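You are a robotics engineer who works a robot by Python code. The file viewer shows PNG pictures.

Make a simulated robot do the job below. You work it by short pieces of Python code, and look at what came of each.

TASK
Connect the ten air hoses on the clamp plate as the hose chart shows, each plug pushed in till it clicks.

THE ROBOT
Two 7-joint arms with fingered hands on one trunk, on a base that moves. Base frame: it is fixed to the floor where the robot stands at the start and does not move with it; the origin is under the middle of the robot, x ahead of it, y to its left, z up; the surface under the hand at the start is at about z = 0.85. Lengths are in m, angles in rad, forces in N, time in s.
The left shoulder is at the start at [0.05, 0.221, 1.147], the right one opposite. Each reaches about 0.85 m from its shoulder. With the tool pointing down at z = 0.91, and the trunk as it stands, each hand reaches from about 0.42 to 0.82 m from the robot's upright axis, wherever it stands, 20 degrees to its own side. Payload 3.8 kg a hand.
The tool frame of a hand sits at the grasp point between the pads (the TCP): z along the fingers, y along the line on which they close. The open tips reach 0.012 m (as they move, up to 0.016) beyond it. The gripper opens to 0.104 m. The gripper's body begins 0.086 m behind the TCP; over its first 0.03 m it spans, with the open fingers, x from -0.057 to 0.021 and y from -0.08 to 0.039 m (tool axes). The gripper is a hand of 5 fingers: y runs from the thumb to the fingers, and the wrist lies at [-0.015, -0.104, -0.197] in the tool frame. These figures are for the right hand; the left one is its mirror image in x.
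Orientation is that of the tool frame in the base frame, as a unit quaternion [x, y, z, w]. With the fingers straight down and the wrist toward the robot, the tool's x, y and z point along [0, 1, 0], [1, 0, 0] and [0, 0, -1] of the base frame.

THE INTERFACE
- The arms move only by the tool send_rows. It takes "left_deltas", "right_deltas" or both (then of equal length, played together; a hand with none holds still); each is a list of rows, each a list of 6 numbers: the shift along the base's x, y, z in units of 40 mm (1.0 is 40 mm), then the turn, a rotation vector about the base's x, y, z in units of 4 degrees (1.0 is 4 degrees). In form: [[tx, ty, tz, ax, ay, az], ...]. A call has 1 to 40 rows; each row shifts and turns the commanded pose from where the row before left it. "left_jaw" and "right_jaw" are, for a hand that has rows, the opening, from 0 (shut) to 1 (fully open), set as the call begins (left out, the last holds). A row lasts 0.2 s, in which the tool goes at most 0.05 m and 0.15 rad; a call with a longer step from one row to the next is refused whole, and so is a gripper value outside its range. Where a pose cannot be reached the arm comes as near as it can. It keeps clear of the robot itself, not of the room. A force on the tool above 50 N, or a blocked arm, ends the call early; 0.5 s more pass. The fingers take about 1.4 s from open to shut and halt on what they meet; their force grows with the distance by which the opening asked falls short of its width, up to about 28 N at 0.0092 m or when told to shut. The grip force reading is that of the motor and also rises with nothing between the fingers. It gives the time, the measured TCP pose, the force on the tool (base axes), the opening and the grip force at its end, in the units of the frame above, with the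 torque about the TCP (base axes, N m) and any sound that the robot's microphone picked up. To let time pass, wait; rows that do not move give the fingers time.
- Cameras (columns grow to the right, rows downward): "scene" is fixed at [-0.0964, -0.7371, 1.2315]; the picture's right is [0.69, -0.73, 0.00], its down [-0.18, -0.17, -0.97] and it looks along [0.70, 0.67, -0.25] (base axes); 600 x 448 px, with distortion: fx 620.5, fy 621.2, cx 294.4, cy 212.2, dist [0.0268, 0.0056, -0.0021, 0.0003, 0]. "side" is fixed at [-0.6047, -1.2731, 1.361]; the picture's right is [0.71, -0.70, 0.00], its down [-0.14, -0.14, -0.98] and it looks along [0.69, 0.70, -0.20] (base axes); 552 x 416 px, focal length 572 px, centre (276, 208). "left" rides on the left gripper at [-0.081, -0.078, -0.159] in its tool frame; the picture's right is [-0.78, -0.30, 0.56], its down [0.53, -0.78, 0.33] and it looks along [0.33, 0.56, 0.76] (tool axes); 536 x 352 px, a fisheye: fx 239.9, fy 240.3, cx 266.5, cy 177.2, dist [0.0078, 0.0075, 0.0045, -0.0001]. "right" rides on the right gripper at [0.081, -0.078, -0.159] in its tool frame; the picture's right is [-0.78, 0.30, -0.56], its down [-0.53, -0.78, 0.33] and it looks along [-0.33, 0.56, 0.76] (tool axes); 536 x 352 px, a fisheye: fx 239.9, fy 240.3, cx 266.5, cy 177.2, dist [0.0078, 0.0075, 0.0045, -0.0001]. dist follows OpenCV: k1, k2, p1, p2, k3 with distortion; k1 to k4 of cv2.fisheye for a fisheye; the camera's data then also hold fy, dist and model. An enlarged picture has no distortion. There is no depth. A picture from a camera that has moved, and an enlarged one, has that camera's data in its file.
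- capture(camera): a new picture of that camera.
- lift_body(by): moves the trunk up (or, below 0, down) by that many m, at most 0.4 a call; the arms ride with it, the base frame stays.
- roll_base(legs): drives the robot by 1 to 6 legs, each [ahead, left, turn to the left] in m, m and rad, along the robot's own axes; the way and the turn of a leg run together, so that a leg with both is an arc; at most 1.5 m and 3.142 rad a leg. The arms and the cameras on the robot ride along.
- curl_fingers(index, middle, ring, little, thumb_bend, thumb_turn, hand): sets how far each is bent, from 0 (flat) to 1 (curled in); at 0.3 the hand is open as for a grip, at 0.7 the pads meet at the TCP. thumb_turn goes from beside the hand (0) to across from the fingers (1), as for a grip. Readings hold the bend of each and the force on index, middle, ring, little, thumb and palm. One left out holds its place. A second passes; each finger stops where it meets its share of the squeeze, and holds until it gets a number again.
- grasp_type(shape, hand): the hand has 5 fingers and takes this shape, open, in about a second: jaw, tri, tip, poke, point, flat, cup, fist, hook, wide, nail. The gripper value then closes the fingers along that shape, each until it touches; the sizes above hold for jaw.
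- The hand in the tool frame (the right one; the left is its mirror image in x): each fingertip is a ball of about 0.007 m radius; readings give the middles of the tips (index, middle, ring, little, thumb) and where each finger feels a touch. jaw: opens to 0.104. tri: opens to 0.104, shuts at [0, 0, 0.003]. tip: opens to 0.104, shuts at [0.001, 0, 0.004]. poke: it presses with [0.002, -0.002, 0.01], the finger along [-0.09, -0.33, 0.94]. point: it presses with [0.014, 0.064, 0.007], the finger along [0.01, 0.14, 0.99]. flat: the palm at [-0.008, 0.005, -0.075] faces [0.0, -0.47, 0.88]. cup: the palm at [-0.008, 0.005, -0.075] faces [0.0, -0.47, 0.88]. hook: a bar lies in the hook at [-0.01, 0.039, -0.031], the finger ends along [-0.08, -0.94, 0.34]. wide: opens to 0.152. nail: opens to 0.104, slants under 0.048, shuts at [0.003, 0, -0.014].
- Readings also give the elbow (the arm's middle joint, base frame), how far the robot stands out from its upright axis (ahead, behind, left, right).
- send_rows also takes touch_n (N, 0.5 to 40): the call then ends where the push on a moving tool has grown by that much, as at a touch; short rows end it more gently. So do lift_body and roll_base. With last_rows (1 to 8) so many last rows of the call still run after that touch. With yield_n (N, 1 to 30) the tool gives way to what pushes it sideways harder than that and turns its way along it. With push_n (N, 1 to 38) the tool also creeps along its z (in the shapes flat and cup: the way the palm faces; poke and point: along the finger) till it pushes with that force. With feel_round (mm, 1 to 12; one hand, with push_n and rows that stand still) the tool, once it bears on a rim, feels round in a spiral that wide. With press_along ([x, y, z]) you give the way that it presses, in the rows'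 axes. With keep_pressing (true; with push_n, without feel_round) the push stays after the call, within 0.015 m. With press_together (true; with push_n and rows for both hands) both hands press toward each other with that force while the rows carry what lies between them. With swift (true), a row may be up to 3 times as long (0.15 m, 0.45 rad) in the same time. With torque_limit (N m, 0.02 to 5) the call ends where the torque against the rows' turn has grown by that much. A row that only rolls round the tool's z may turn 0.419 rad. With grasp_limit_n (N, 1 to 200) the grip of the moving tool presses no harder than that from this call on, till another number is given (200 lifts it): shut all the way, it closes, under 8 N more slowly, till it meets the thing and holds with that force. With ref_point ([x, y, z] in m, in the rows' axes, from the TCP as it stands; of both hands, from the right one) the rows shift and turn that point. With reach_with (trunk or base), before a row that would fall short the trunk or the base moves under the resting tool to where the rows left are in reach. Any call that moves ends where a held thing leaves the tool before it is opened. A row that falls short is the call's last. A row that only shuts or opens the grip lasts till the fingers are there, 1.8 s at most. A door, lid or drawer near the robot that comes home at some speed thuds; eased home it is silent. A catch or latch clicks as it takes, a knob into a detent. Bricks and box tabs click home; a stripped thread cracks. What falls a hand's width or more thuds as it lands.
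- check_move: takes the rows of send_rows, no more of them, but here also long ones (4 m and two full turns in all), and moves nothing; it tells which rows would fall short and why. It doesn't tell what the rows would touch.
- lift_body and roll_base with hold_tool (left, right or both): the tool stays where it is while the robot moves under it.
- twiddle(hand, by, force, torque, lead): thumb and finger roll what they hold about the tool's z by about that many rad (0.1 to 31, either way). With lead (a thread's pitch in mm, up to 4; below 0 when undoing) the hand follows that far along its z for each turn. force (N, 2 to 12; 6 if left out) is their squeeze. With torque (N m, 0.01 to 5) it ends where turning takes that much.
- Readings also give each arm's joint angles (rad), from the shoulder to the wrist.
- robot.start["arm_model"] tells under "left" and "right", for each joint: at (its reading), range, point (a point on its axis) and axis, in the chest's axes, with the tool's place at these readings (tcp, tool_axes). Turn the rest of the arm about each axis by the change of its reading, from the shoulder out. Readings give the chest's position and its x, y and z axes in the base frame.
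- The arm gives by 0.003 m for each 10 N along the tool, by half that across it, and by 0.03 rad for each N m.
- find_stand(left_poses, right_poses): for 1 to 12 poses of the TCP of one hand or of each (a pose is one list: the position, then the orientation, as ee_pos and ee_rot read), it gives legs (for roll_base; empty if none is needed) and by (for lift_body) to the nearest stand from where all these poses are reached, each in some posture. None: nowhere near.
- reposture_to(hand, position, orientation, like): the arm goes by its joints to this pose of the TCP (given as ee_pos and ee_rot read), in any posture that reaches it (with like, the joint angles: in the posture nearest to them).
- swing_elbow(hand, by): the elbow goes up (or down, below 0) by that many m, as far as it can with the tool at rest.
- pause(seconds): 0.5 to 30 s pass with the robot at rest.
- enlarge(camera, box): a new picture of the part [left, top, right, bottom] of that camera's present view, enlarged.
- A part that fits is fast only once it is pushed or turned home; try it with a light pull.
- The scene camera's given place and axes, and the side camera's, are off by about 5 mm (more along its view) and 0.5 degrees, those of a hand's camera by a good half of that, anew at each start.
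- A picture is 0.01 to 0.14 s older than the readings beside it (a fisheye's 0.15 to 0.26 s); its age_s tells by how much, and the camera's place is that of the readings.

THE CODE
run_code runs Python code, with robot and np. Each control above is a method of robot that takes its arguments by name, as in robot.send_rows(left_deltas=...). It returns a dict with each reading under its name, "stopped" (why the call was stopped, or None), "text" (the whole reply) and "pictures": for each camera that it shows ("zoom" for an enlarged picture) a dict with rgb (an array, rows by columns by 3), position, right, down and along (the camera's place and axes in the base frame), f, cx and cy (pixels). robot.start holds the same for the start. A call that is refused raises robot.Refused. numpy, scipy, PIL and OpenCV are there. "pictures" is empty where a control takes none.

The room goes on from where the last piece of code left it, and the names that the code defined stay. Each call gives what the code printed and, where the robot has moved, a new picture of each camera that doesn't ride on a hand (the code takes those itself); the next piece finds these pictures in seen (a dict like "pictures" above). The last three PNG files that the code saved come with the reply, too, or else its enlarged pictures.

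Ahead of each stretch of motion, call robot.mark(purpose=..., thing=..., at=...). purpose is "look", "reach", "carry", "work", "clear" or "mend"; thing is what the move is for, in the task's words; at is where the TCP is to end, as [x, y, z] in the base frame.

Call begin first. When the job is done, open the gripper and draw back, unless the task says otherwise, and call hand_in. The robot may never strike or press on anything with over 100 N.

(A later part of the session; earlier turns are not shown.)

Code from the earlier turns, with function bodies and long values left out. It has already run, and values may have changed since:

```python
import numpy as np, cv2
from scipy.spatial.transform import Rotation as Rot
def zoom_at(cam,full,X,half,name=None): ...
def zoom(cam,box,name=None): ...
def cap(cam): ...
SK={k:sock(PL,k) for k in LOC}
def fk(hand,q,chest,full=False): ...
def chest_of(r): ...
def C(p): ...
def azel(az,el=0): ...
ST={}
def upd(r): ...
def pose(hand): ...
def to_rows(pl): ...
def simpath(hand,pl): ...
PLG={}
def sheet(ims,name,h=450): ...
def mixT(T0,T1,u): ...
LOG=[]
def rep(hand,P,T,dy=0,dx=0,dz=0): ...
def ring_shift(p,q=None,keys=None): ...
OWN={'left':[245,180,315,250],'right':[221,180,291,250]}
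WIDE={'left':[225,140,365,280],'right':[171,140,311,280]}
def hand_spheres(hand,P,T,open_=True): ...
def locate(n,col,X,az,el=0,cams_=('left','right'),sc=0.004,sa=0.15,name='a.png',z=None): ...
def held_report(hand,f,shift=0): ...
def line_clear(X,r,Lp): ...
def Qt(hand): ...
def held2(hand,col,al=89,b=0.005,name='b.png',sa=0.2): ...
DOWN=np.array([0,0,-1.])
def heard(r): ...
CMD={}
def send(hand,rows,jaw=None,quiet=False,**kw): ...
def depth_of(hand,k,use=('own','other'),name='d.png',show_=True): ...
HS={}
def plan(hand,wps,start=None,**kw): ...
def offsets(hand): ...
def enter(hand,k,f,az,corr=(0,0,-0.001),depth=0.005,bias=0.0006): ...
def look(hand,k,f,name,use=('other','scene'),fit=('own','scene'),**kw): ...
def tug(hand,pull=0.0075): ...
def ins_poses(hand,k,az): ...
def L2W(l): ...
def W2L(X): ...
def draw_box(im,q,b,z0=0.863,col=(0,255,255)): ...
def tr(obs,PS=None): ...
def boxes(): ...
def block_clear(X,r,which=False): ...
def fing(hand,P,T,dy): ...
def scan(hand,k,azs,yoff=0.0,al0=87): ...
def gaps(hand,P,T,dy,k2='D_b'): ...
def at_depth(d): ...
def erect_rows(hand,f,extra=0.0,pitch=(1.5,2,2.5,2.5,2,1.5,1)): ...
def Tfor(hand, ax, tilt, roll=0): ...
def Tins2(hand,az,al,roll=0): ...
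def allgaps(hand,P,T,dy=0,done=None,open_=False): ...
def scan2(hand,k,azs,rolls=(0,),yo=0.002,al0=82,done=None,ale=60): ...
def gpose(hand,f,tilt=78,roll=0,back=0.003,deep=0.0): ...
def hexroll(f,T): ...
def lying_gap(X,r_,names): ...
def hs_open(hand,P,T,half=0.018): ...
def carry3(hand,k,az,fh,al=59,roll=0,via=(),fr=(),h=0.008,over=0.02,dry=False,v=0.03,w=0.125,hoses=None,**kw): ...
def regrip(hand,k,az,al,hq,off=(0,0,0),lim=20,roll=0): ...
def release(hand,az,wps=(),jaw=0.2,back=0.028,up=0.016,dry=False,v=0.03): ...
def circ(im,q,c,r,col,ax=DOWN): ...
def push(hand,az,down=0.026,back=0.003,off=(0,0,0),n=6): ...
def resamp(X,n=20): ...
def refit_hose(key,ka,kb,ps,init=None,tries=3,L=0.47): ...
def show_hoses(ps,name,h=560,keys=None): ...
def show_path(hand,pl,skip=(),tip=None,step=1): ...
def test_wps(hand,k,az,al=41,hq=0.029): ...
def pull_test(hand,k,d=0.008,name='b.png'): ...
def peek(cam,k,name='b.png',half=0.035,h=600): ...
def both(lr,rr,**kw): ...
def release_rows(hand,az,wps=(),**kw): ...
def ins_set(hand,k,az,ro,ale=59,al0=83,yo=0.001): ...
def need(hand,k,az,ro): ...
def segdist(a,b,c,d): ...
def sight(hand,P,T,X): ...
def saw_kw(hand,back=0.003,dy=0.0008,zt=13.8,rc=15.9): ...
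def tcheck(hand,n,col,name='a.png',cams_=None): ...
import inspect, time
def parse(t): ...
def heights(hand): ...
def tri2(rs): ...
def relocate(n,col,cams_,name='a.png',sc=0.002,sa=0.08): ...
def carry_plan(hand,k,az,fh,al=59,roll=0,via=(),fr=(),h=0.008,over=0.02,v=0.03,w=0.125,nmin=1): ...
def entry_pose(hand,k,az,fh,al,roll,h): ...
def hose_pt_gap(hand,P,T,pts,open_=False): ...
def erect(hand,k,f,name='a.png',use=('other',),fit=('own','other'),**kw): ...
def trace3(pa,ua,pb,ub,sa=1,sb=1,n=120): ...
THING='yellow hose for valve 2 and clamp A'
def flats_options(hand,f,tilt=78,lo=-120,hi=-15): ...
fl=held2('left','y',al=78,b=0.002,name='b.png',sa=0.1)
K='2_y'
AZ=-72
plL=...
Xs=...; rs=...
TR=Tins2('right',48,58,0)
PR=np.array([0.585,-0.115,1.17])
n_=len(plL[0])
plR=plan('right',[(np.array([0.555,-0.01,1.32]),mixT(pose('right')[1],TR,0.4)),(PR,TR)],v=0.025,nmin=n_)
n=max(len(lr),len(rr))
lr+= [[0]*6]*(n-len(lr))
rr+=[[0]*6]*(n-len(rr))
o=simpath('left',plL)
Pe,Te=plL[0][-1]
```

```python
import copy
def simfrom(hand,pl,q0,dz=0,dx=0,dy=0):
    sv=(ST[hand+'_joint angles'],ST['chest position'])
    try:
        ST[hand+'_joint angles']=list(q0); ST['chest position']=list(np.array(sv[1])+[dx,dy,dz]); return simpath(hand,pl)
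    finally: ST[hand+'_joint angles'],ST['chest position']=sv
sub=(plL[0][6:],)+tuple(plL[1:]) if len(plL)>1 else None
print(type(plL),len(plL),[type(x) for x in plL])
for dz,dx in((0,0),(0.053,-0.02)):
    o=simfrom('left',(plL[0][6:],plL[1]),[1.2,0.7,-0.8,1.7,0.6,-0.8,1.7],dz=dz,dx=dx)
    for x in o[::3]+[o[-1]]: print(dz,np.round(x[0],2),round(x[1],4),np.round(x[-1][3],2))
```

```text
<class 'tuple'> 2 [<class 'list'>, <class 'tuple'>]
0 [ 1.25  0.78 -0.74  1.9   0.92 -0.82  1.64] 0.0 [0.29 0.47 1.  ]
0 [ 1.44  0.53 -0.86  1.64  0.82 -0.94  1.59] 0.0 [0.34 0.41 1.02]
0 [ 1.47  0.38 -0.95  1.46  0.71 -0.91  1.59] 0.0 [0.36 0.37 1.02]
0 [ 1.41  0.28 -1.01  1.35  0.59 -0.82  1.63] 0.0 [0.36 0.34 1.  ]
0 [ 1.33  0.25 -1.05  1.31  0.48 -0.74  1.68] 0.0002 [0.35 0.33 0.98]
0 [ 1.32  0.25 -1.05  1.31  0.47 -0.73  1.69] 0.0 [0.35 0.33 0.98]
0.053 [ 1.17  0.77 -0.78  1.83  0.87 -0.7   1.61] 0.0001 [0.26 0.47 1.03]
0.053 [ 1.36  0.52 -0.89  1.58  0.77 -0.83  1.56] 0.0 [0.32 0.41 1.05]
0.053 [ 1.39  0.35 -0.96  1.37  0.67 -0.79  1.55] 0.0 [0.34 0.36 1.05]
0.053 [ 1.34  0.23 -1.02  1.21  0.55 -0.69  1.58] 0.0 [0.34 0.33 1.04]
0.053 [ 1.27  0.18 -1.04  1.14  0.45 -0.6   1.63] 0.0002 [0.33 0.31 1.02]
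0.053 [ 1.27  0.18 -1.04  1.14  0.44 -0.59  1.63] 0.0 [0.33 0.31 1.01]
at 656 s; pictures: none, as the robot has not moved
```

```python
robot.mark(purpose='carry',thing=THING,at=list(map(float,Pe)))
r=upd(robot.lift_body(by=0.05)); LOG.append(r['text']); CMD.clear(); print(r['left_ee_pos'],r['right_ee_pos'],r['chest position'],r['stopped'],offsets('left'))
W,TW=plL[0][6]; W=np.array([0.645,0.12,1.11])
o=simfrom('left',([(W,TW)],plL[1]),[1.17,0.77,-0.78,1.83,0.87,-0.7,1.61]); qW=o[-1][0]; print(np.round(qW,2))
q0=np.array(ST['left_joint angles']); print(q0)
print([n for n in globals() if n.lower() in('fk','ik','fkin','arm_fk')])
```

```text
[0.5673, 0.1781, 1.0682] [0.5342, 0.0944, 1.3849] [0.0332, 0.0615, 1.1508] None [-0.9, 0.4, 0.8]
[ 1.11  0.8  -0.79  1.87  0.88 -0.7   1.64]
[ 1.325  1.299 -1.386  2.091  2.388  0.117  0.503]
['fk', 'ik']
at 658 s; pictures: scene, side
```

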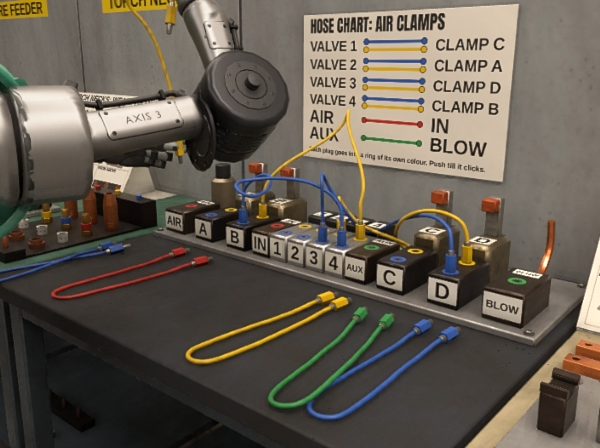

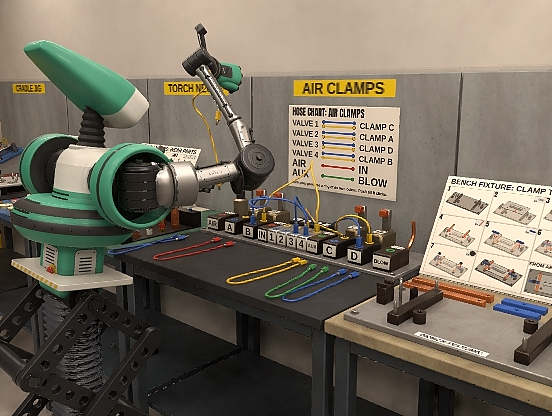

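```python
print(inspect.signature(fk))
ch=chest_of(ST)
for s_ in np.linspace(0,1,9):
    out=fk('left',q0+s_*(qW-q0),ch); print(np.round(out[0],3),round(float(np.linalg.norm(out[0]-pose('right')[0])),3),np.round(np.degrees(np.arccos(-out[1][2,2]))))
```

```text
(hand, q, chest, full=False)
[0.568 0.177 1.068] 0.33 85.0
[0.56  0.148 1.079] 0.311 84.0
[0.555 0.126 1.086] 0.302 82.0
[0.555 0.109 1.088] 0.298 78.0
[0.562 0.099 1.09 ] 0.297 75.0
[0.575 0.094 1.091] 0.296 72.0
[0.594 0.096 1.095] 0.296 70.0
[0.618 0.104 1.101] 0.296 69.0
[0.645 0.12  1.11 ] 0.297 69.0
at 658 s; pictures: none, as the robot has not moved
```

```python
r=upd(robot.reposture_to(hand='left',position=list(map(float,W)),orientation=list(map(float,Rot.from_matrix(TW).as_quat())),like=list(map(float,qW)))); LOG.append(r['text']); CMD.clear()
print(r['left_ee_pos'],r['left_joint angles'],r['stopped'],offsets('left'))
_=cap('side'); fl=held2('left','y',al=78,b=0.004,name='b.png',sa=0.1)
plL=carry_plan('left',K,AZ,fl,al=56,roll=6,via=[(0.725,0.04,1.11),(0.752,-0.005,1.03)],fr=[0.8,1],h=0.008,over=0.018,v=0.02)
n_=len(plL[0]); plR=plan('right',[(np.array([0.565,-0.01,1.31]),mixT(pose('right')[1],TR,0.4)),(PR,TR)],v=0.028,nmin=n_); print(n_,len(plR[0]))
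print([round(float(np.linalg.norm(a[0]-b[0])),2) for a,b in zip(plL[0],plR[0])])
lr,rr=to_rows(plL),to_rows(plR); n=max(len(lr),len(rr)); lr+= [[0]*6]*(n-len(lr)); rr+=[[0]*6]*(n-len(rr))
cm=robot.check_move(left_deltas=lr,right_deltas=rr)['text']; print(cm[:200])
if 'fall short' not in cm and r['left_joint angles'][5]<-0.3 and fl['score']>20:
    r=both(lr,rr,touch_n=8) if False else both(lr,rr); CMD['left']=plL[0][-1]; print(ST['left_ft_torque'],plL[0][-1][0])
    S1=cap('scene'); D1=cap('side'); f=look('left',K,fl,'a.png',use=('other',),fit=('own','other')); sheet([cap('left'),cap('right')],'b.png',450)
```

```text
[0.6471, 0.1195, 1.1111] [1.504, 0.948, -1.283, 1.862, 0.846, -0.499, 1.944] None [-1.2, 0.0, 0.0]
held: centre [ 6.9 -2.1  3.3] tilt 76.8 side 0.4 alts [(30.4, [0.0, 0.0, 0.0]), (30.2, [0.1, -0.1, -0.1]), (30.1, [0.0, -0.0, 0.0]), (30.1, [-0.1, 0.1, 0.1])]
17 17
[0.3, 0.29, 0.29, 0.28, 0.28, 0.27, 0.27, 0.27, 0.28, 0.28, 0.28, 0.28, 0.28, 0.28, 0.28, 0.28, 0.28]
every row is in reach
left fingertips at the last pose, as now bent (base frame): [[0.757, -0.033, 0.959], [0.755, -0.023, 0.944], [0.717, 0.036, 0.968], [0.713, 0.045, 0.96], [0.733, -0.034, 0.949]]

t=664.8 ee_pos=[0.7433, -0.0273, 0.9529] wrist_force=[0.0, -0.4, 0.8] finger forces=[8.8, 9.6, 0.1, 0.0, 18.5, 0.1] tips [[-8.1, 10.9, 4.2], [7.5, 11.9, 4.5], [0.1, -12.4, 2.7]] 
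t=664.8 ee_pos=[0.5837, -0.1169, 1.17] wrist_force=[0.1, 0.1, 0.0] finger forces=[0.1, 0.0, 0.1, 0.0, 0.0, 0.0] tips [[10.5, 5.1, 4.3], [-5.9, 6.4, 5.4], [-0.1, -10.3, 3.7]] 
[0.07, 0.02, 0.0] [ 0.7451556  -0.02861284  0.95347895]
held: centre [3.8 0.1 4. ] tilt 78.7 side 1.2 alts [(37.0, [0.0, 0.0, 0.0]), (36.0, [-0.0, 0.1, -0.1])]
own shift [0.4 0.2] 519 other [-0.8  0.1] 447 | tip - socket (mm) [ 0.6 -3.  11.2] lean (deg) [-0.4 23.1]
at 665 s; pictures: scene, side, a.png, b.png
```

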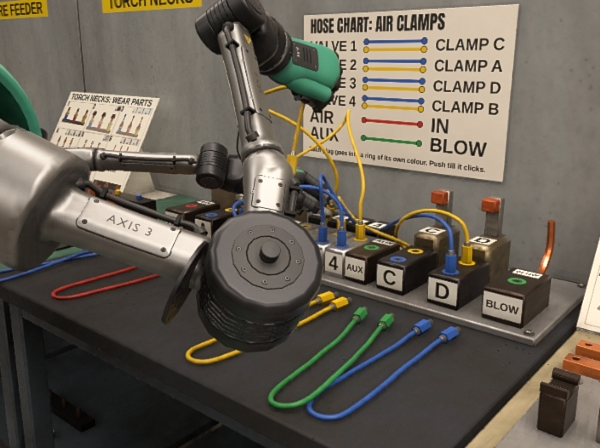

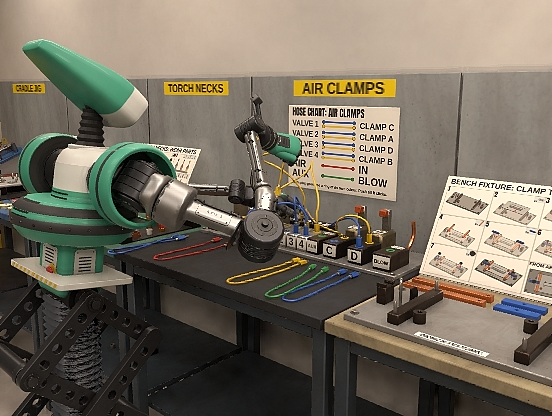

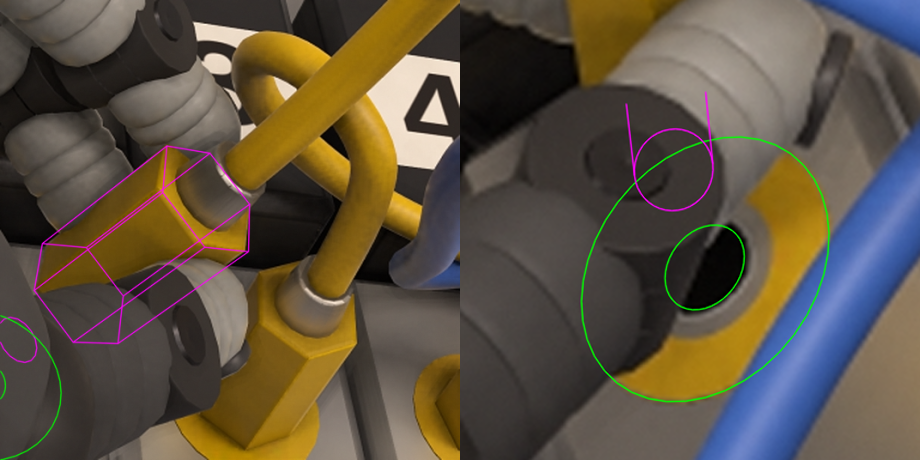

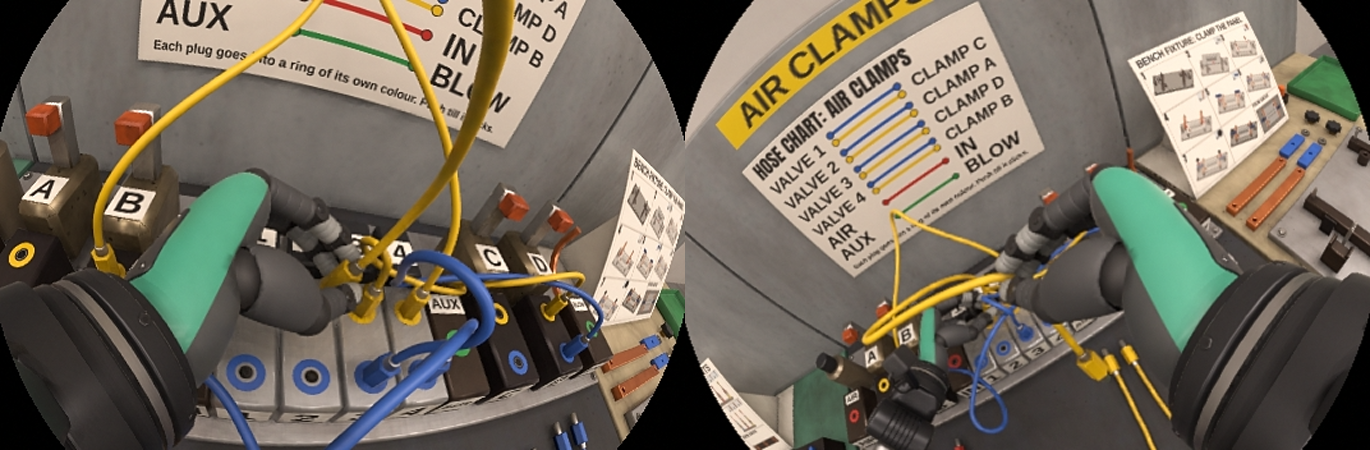

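```python
r=enter('left',K,f,AZ,corr=tuple(0.0013*f['ax']),depth=0.0042); print(ST['left_ft_torque'],r.get('left_touch'))
f=look('left',K,f,'a.png',use=('other',),fit=('own','other'))
```

```text
t=666.5 ee_pos=[0.7433, -0.0248, 0.94] wrist_force=[0.3, 0.6, 3.4] finger forces=[8.9, 10.4, 0.0, 0.1, 18.9, 0.1] tips [[-10.9, 11.3, 4.5], [7.5, 11.9, 4.5], [0.1, -12.4, 2.7]] 
[0.17, 0.07, -0.01] [[-0.0088, 0.0069, 0.0034], [0.0088, 0.0085, 0.0045], None, None, [-0.0001, -0.0068, 0.0027]]
held: centre [ 4.3 -1.2  1.9] tilt 79.4 side 0.2 alts [(50.2, [0.0, 0.0, 0.0]), (49.8, [-0.0, 0.0, -0.0])]
own shift [-0.1  0.4] 570 other [-1.  -0.3] 446 | tip - socket (mm) [-1.4  0.9 -1.1] lean (deg) [-1.5 23.4]
at 667 s; pictures: scene, side, a.png
```

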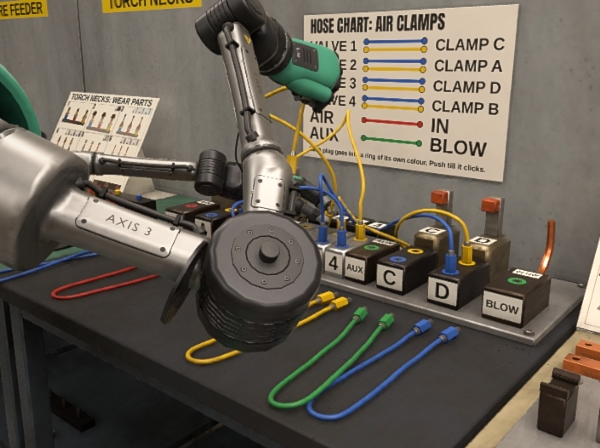

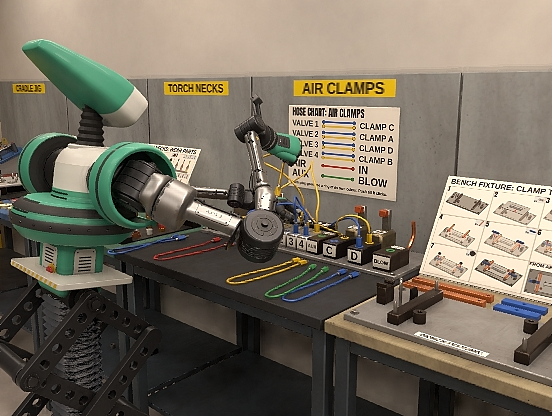

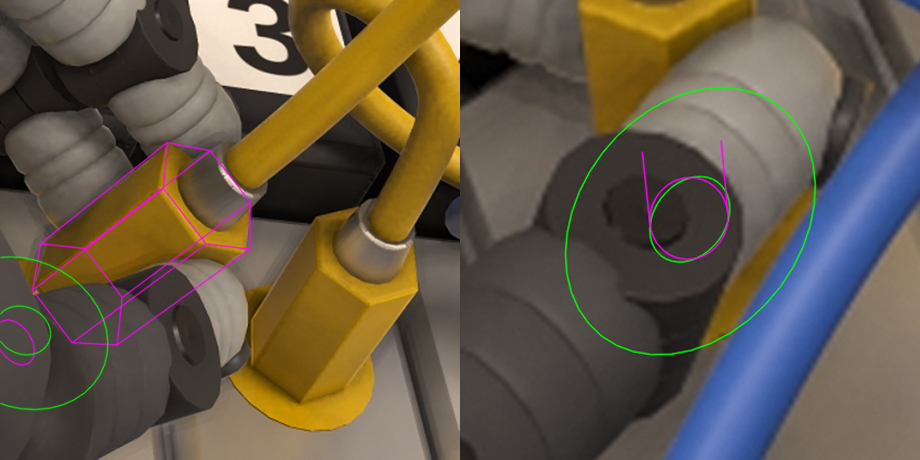

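```python
def erect(hand,k,f,name='a.png',use=('other',),fit=('own','other'),shift=(0,0,0),**kw):
    robot.mark(purpose='work',thing=THING,at=list(map(float,SK[k]+[0,0,0.022])))
    rows=erect_rows(hand,f,**kw); rows[0][:3]=[float(a+b/0.04) for a,b in zip(rows[0][:3],shift)]
    r=send(hand,rows); print(ST[hand+'_ft_torque'],r.get(hand+'_touch'),heard(r))
    f0=dict(f); P,T=pose(hand); f0['at']=T.T@DOWN; f0['ct']=T.T@(SK[k]+[0,0,0.021]-P)
    return look(hand,k,f0,name,use=use,fit=fit)
f=erect('left',K,f,shift=(0.001,-0.0005,-0.0007))
```

```text
t=668.6 ee_pos=[0.7423, -0.0115, 0.9331] wrist_force=[0.0, -0.2, 8.5] finger forces=[9.7, 8.6, 0.0, 0.0, 17.3, 0.0] tips [[-7.0, 12.9, 5.2], [9.8, 8.9, 3.9], [-1.3, -8.0, 2.1]] 
[0.01, 0.02, 0.03] [[-0.0076, 0.0081, 0.0042], [0.007, 0.0058, 0.007], None, None, [-0.0016, -0.0067, 0.002]] []
held: centre [-1.3  0.7  5.4] tilt 46.6 side -6.2 alts [(50.0, [0.0, 0.0, 0.0]), (48.8, [-0.0, 0.1, -0.0])]
own shift [0.6 0.1] 707 other [-1.3  1.4] 540 | tip - socket (mm) [ 1.8  0.4 -8.4] lean (deg) [2.  3.7]
at 669 s; pictures: scene, side, a.png
```

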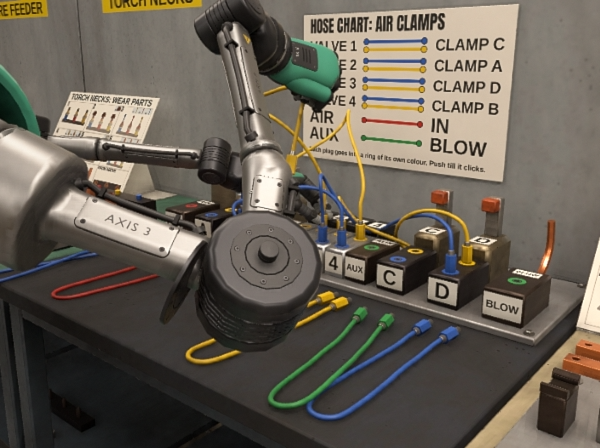

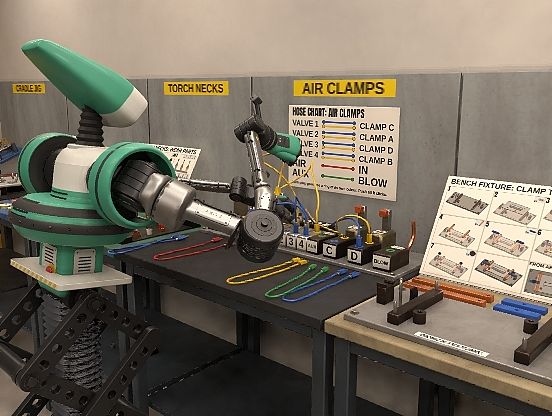

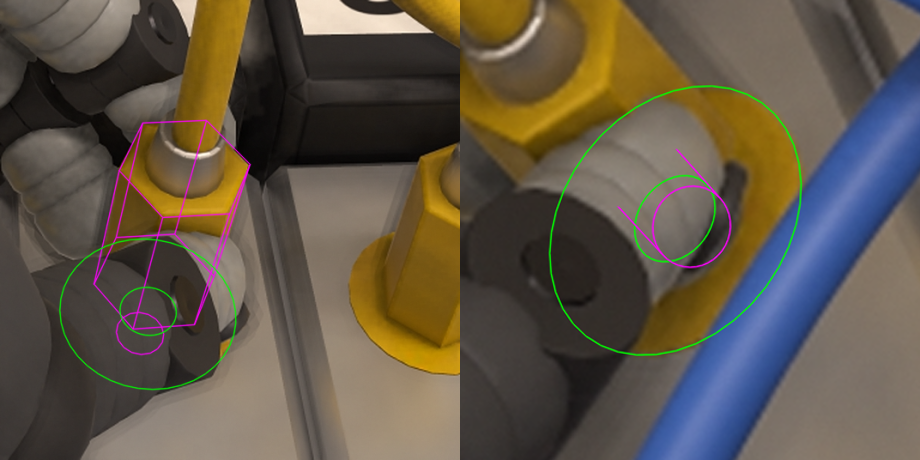

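```python
def finish(hand,k,az,roll=2,hq=0.0355,down=0.027,name='a.png',al=41,off=(0,0,0)):
    oh='left' if hand=='right' else 'right'; ims=[]
    r=regrip(hand,k,az,al,hq,lim=22,roll=roll,off=off); print(r.get(hand+'_touch'),offsets(hand) if r.get(hand+'_touch') else None); ff=ST[hand+'_finger forces']
    ok=False
    if ff[4]>8 and ff[1]+ff[0]>8:
        r=push(hand,az,down=down,back=0.003); ff=ST[hand+'_finger forces']; ims.append(peek(oh,k,name=None))
        if heard(r) and ff[4]>5 and ff[0]+ff[1]>5:
            z0=pose(hand)[0][2]; r=tug(hand,0.0105); print('rise',round(1000*(pose(hand)[0][2]-z0),1),heard(r)); ok=True
    ims+=[peek(oh,k,name=None),zoom(hand,OWN[hand])]; sheet(ims,name,450); return ok
finish('left',K,AZ)
```

```text
t=670.7 ee_pos=[0.743, -0.0134, 0.9499] wrist_force=[-0.1, 0.3, -0.3] finger forces=[0.0, 0.0, 0.0, 0.1, 0.0, 0.1] tips [[-9.1, 17.5, 4.4], [8.6, 17.8, 4.6], [-0.1, -18.6, 3.5]] 
t=672.1 ee_pos=[0.7432, -0.0133, 0.9501] wrist_force=[-0.6, 0.7, 1.3] finger forces=[3.4, 7.7, 0.0, 0.0, 10.7, 0.0] tips [[-7.9, 4.1, 3.4], [8.5, 10.9, 5.0], [-0.6, -11.5, 2.1]] 
[[-0.0037, 0.0019, 0.002], [0.0058, 0.0063, 0.0053], None, None, [0.0012, -0.0074, 0.0038]] [-1.4, 0.3, 1.7]
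t=673.9 ee_pos=[0.7399, -0.0087, 0.9387] wrist_force=[-3.9, 0.6, 21.7] finger forces=[9.0, 9.9, 0.0, 0.0, 32.0, 0.0] tips [[-14.4, 7.2, 4.9], [14.4, 6.9, 4.3], [-7.9, -7.0, 0.9]] ['heard: snap']
['heard: snap'] [[-0.0116, 0.0051, 0.0013], [0.0115, 0.0042, 0.0116], None, None, [-0.0073, -0.0043, 0.0039]] [0.09, -0.01, -0.04]
t=675.1 ee_pos=[0.7408, -0.0084, 0.9429] wrist_force=[-1.7, 2.4, -1.9] finger forces=[7.0, 17.1, 0.0, 0.1, 14.9, 0.0] tips [[-13.6, 5.2, 4.5], [14.1, 5.8, 4.0], [-4.6, -7.2, 2.1]] 
rise 4.2 []
at 675 s; pictures: scene, side, a.png
```

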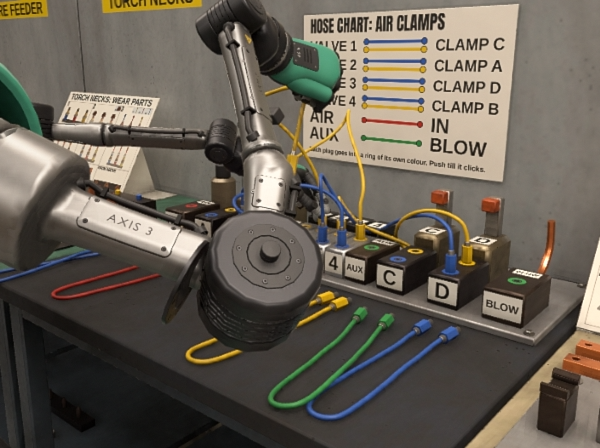

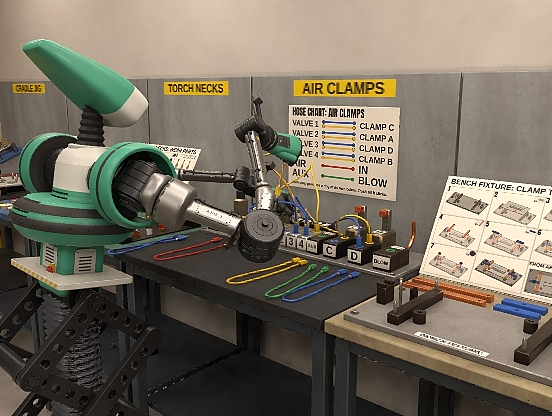

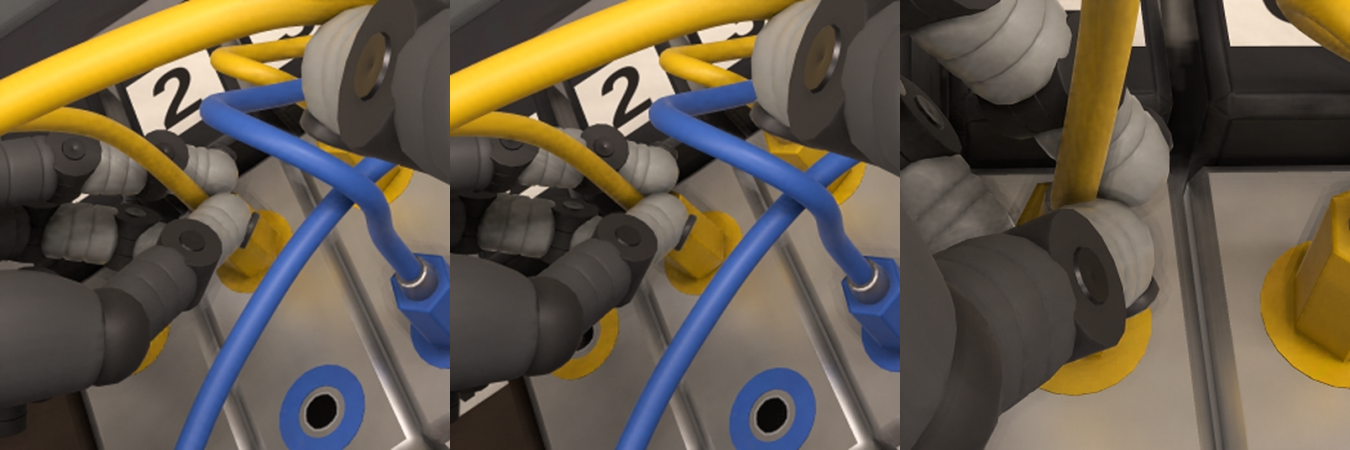

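```python
r=send('left',[[0,0,0.002/0.04,0,0,0]]*2); print(heard(r),r.get('left_touch'))
sheet([peek('right',K,name=None),zoom('left',OWN['left'])],'a.png',450)
```

```text
t=676.4 ee_pos=[0.7424, -0.0102, 0.9481] wrist_force=[-1.8, 2.1, -5.9] finger forces=[0.5, 11.8, 0.0, 0.0, 13.9, 0.0] tips [[-11.6, 1.9, 3.4], [13.7, 6.9, 3.7], [-2.4, -6.6, 2.1]] 
[] [[-0.0061, 0.0004, 0.0042], [0.0112, 0.0046, 0.0121], None, None, [-0.0018, -0.0026, 0.0027]]
at 676 s; pictures: scene, side, a.png
```

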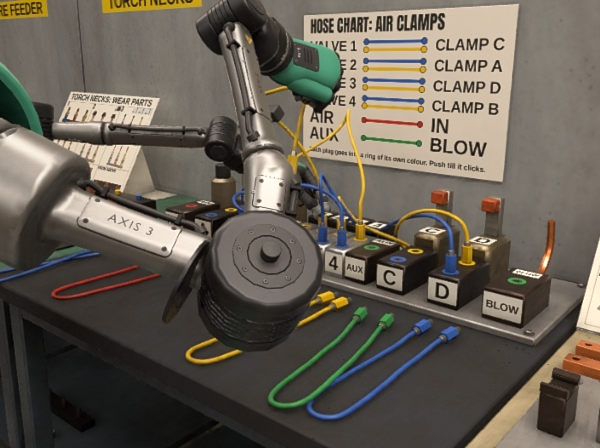

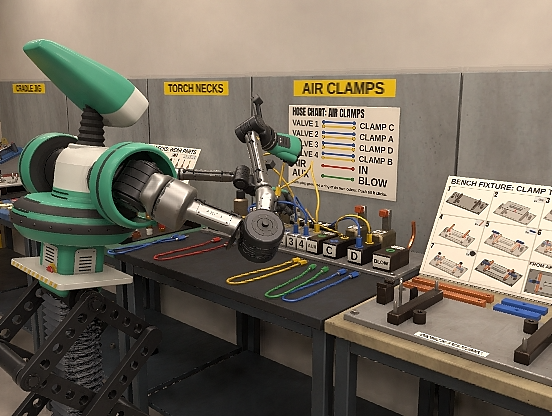

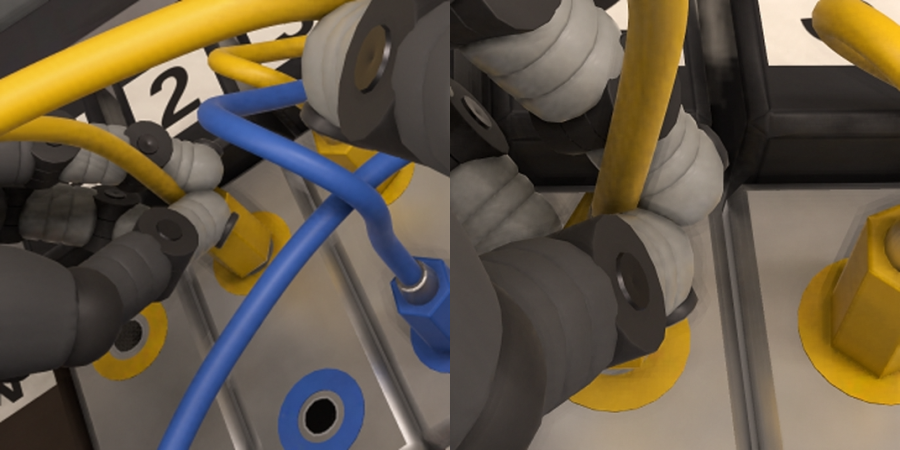

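```python
g=depth_of('left',K,name='b.png')
sheet([peek('right',K,name=None,half=0.018),peek('right','3_b',name=None,half=0.018)],'a.png',500)
```

```text
[-0.9  1.1] 294 [0.8 0.3] 676 tip - socket [  0.3  -0.9 -11.3] lean [-0.8 -2.4] [(17.8, [0.0, 0.0, 0.0]), (16.6, [0.0, 0.0, -0.2]), (15.9, [0.6, 0.2, -0.5])]
at 676 s; pictures: b.png, a.png
```

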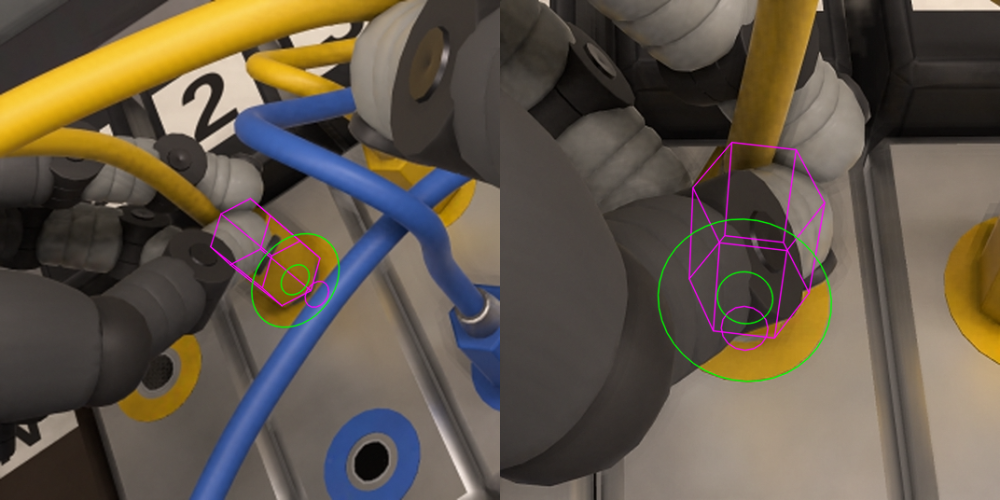

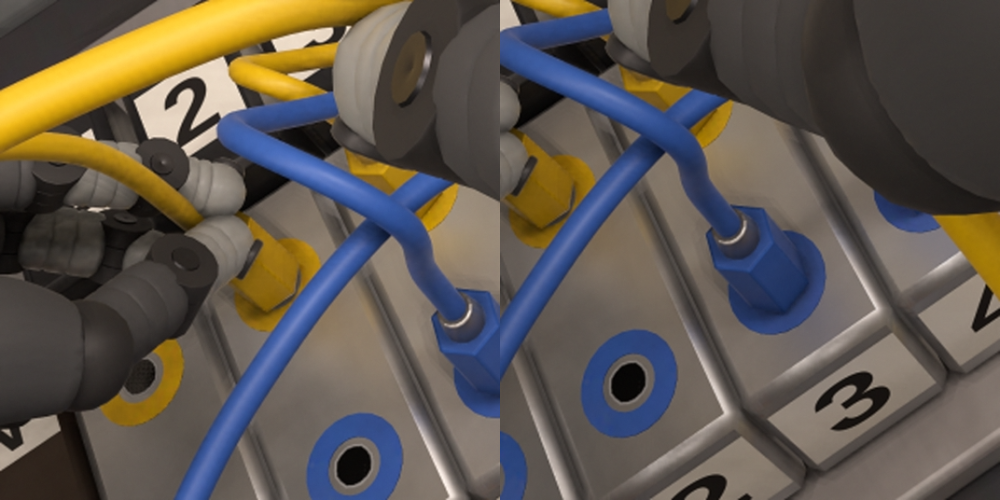

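```python
robot.mark(purpose='work',thing=THING,at=list(map(float,SK[K]+[0,0,0.042])))
r=regrip('left',K,AZ,43,0.0295,lim=22,roll=2); print(r.get('left_touch'),offsets('left'))
z0=pose('left')[0][2]
r=send('left',[[0,0,d_/0.04,0,0,0] for d_ in(0.004,0.003,0.003,0.0015)]); print('rise',round(1000*(pose('left')[0][2]-z0),1),heard(r),r.get('left_touch'))
P,T=pose('left'); f0=dict(f); f0['at']=T.T@DOWN; f0['ct']=T.T@(SK[K]+[0,0,0.026]-P)
f=look('left',K,f0,'a.png',use=('other',),fit=('own','other'))
```

```text
t=678.3 ee_pos=[0.7417, -0.0107, 0.9428] wrist_force=[0.2, -0.3, 0.9] finger forces=[0.0, 0.1, 0.0, 0.0, 0.0, 0.0] tips [[-8.8, 18.4, 3.7], [9.4, 17.1, 4.8], [0.8, -18.2, 3.5]] 
t=679.7 ee_pos=[0.7419, -0.0112, 0.943] wrist_force=[1.2, 0.0, 1.0] finger forces=[4.3, 5.0, 0.1, 0.0, 8.1, 0.0] tips [[-8.2, 7.3, 3.4], [9.4, 9.6, 4.2], [0.9, -13.0, 2.5]] 
[[-0.0048, 0.0057, 0.0051], [0.0071, 0.0073, 0.0103], None, None, [-0.0006, -0.0079, 0.0033]] [1.7, 6.1, 0.8]
t=681.0 ee_pos=[0.7444, -0.0108, 0.9542] wrist_force=[0.4, 1.4, 0.5] finger forces=[10.3, 9.2, 0.0, 0.1, 19.1, 0.1] tips [[-8.2, 7.3, 3.4], [12.6, 9.2, 4.2], [2.5, -10.8, 1.9]] ['heard: pop']
rise 11.2 ['heard: pop'] [[-0.0061, 0.0046, 0.0031], [0.0083, 0.0073, 0.011], None, None, [0.0016, -0.0059, 0.0037]]
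held: centre [10.3 -1.3 16. ] tilt 42.3 side -4.1 alts [(32.0, [0.0, 0.0, 0.0]), (30.6, [-0.1, -0.0, 0.1])]
own shift [-1.1 -0.3] 589 other [-3.   0.6] 620 | tip - socket (mm) [ 1.8 -0.1 -3.1] lean (deg) [-1.8 -1.3]
at 681 s; pictures: scene, side, a.png
```

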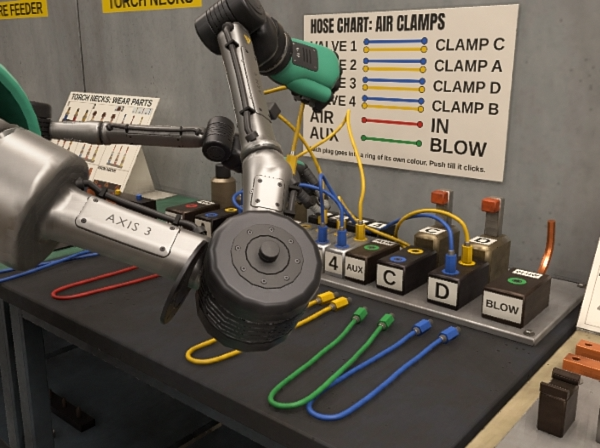

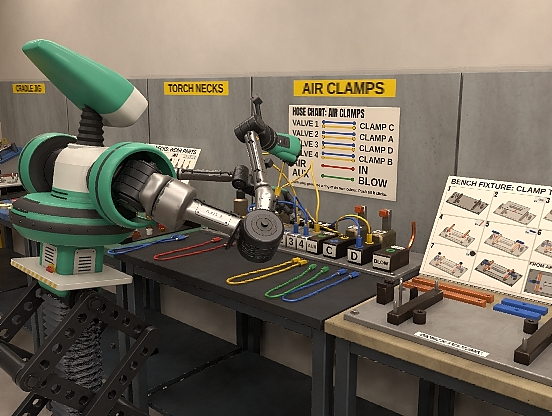

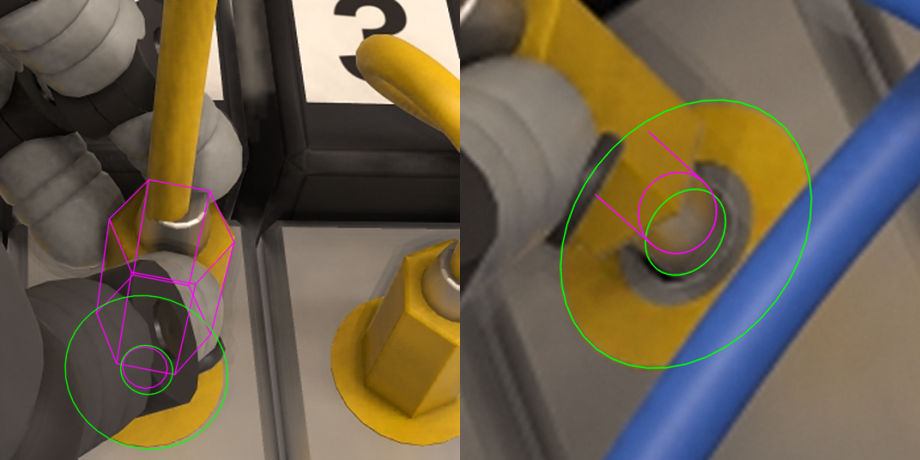

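```python
r=send('left',[[-0.0005/0.04,0,d_/0.04,0,0,0] if i==0 else [0,0,d_/0.04,0,0,0] for i,d_ in enumerate((0.003,0.003,0,-0.003,-0.003,-0.003,-0.003))]); print(heard(r),r.get('left_touch'))
P,T=pose('left')
f=look('left',K,f,'a.png',use=('other',),fit=('own','other'))
```

```text
t=683.1 ee_pos=[0.7409, -0.0109, 0.9508] wrist_force=[-1.8, 0.5, 6.1] finger forces=[11.1, 0.0, 0.0, 0.0, 17.9, 0.1] tips [[-13.1, 7.2, 4.5], [8.8, 0.0, 1.2], [0.2, -5.2, 2.3]] 
[] [[-0.009, 0.0056, 0.0051], None, None, None, [0.0009, -0.0008, 0.0024]]
held: centre [ 0.   3.7 20.2] tilt 18.2 side 3.2 alts [(-6.5, [0.0, 0.0, 0.0]), (-11.6, [-3.6, 2.4, -1.4])]
own shift [0.9 0.1] 601 other [-1.   0.9] 748 | tip - socket (mm) [ 11.  -18.4   0.1] lean (deg) [ 12.3 -21.3]
at 683 s; pictures: scene, side, a.png
```

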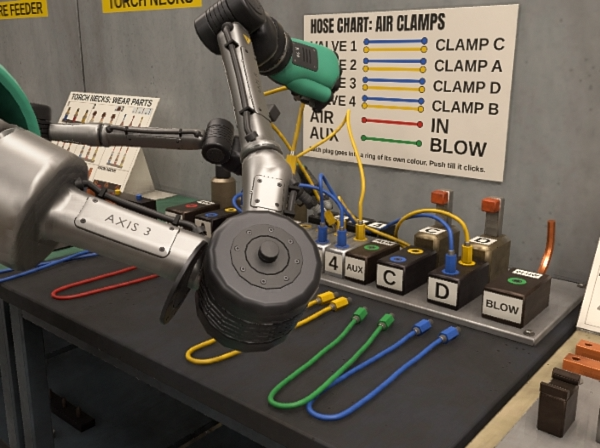

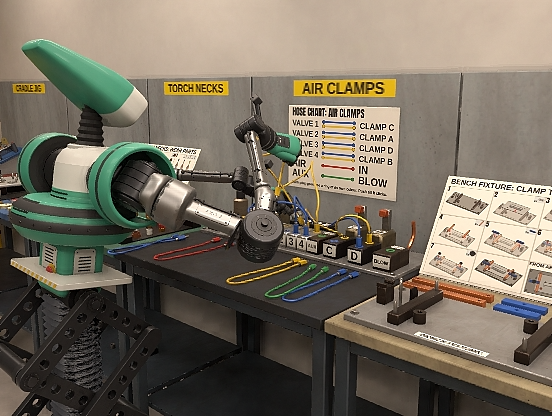

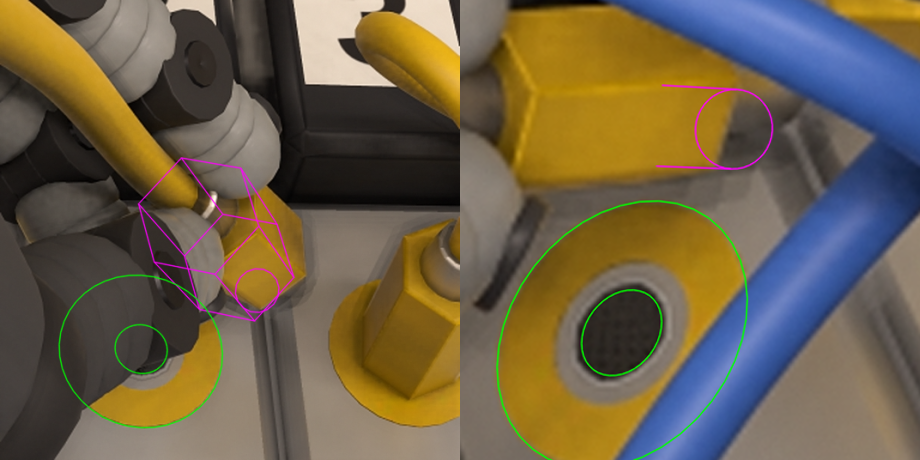

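```python
P,T=pose('left'); tc=ST['left_touch']; Cc=P+T@((np.array(tc[0])+np.array(tc[4]))/2); print(Cc-SK[K])
best=None
for az_,el_ in((-60,-50),(-50,-40),(-70,-60)):
    ax=azel(az_,el_); g=locate('tmp','y',Cc+0.019*ax,az_,el=el_,cams_=('left','right'),sc=0.003,sa=0.15,name='a.png')
    if best is None or g['score']>best['score']: best=g
PLG['tmp']=best; g=relocate('tmp','y',('left','right'),sc=0.001,sa=0.04); print(np.round((g['tip']-SK[K])*1000,1),g['ax'])
sheet([cap('left'),cap('right')],'b.png',450)
```

```text
[ 0.00169364 -0.00092589  0.03924419]
tmp [ 0.7479 -0.0239  0.9383] az -59.1 el -58.9 roll 31 cost -20.1 
[(20.1, [0.0, 0.0, 0.0]), (18.3, [-0.1, 0.0, 0.2]), (18.3, [0.0, -0.0, 0.1]), (-13.0, [0.2, 0.0, -0.4])]
tmp [ 0.7477 -0.0239  0.9385] az -59.5 el -57.9 roll 30 cost -15.7 
[(15.7, [0.0, 0.0, 0.0]), (15.6, [0.0, 0.0, 0.0]), (15.3, [0.0, 0.0, 0.0]), (-15.3, [0.5, 0.4, -0.7])]
tmp [ 0.748  -0.0238  0.9381] az -59.5 el -58.2 roll 29 cost -20.3 
[(20.3, [0.0, 0.0, 0.0]), (20.3, [0.0, -0.0, -0.0]), (20.2, [-0.1, -0.0, 0.1]), (18.4, [-0.1, 0.0, 0.2])]
tmp [ 0.7478 -0.0238  0.9387] az -59.3 el -58.5 roll 30 cost -22.8 
[(22.8, [0.0, 0.0, 0.0]), (22.5, [-0.0, 0.0, -0.0]), (22.2, [-0.1, 0.0, 0.0]), (-12.3, [0.0, 0.1, -0.3])]
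[ 11.7 -21.5   4. ] [ 0.26617179 -0.44898549 -0.85297398]
at 684 s; pictures: a.png, b.png
```

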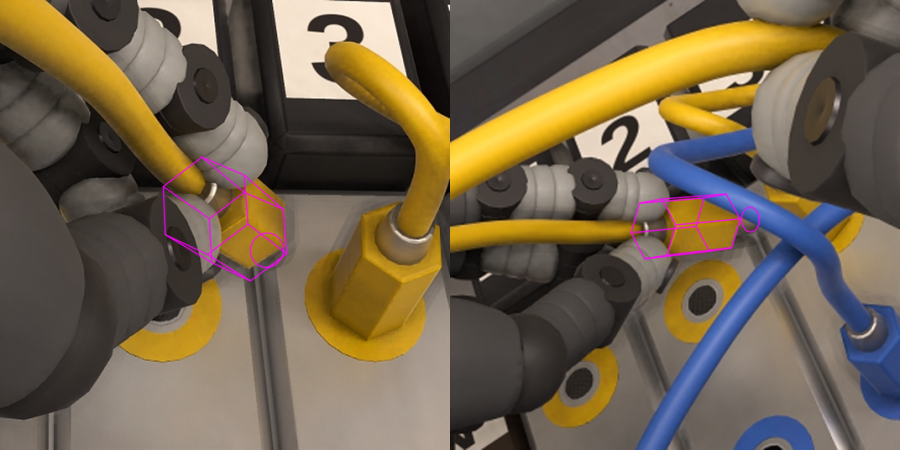

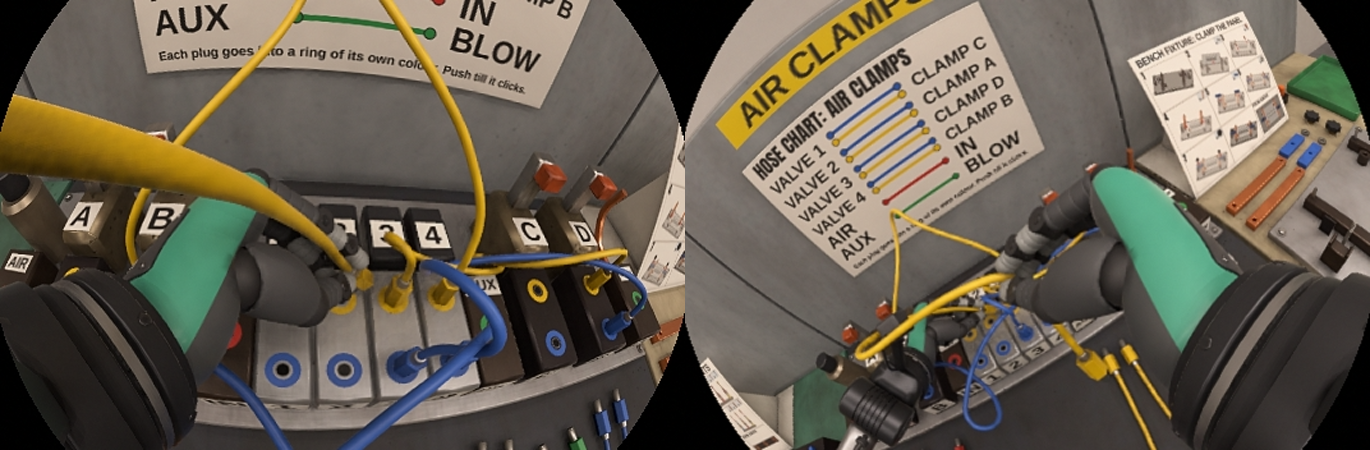

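```python
g=locate('tmp','y',g['c']+0.0075*g['ax'],-60,el=-56,cams_=('left','right'),sc=0.0015,sa=0.07,name='a.png'); print(np.round((g['tip']-SK[K])*1000,1),g['ax'])
held_report('left',g)
```

```text
tmp [ 0.7491 -0.0245  0.9355] az -59.3 el -58.2 roll 30 cost -12.3 
[(12.3, [0.0, 0.0, 0.0]), (12.2, [0.0, 0.0, 0.1]), (11.5, [0.1, -0.0, -0.1]), (-3.6, [0.1, -0.7, -0.6])]
[ 13.2 -22.3   0.9] [ 0.2695353  -0.45307214 -0.84975076]
held: centre [-0.8  3.  21.8] tilt 12.1 side 4.8 alts [(12.3, [0.0, 0.0, 0.0]), (12.2, [0.0, 0.0, 0.1]), (11.5, [0.1, -0.0, -0.1]), (-3.6, [0.1, -0.7, -0.6])]
at 684 s; pictures: a.png
```

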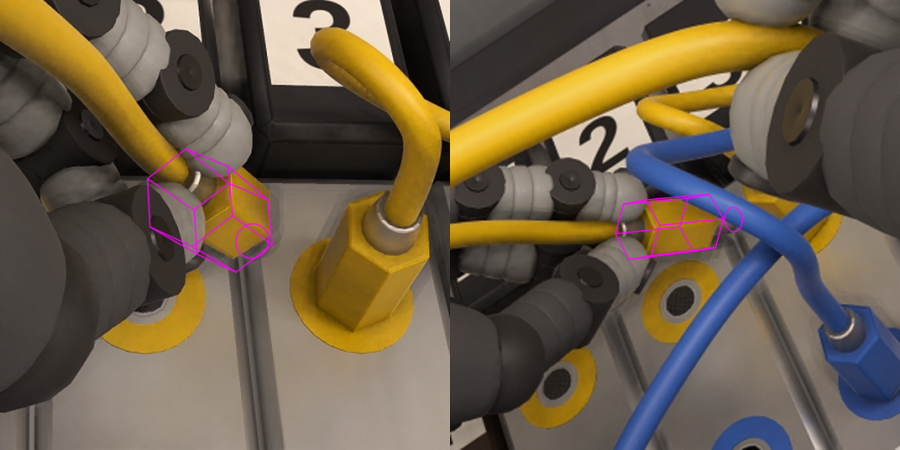

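```python
Xc=np.array([0.748,-0.026,0.935]); zl=zoom_at('left',C(cap('left')),Xc,36); zr=zoom_at('right',C(cap('right')),Xc,16)
d1,n1=ring_shift(zoom('left',WIDE['left'])); d2,n2=ring_shift(zr); print(d1,n1,d2,n2)
sheet([zl,zr],'a.png',680)
```

```text
[ 1.17802221e-03 -1.91580018e-05  0.00000000e+00] 715 [-0.00092133  0.00099354  0.        ] 630
at 684 s; pictures: a.png
```

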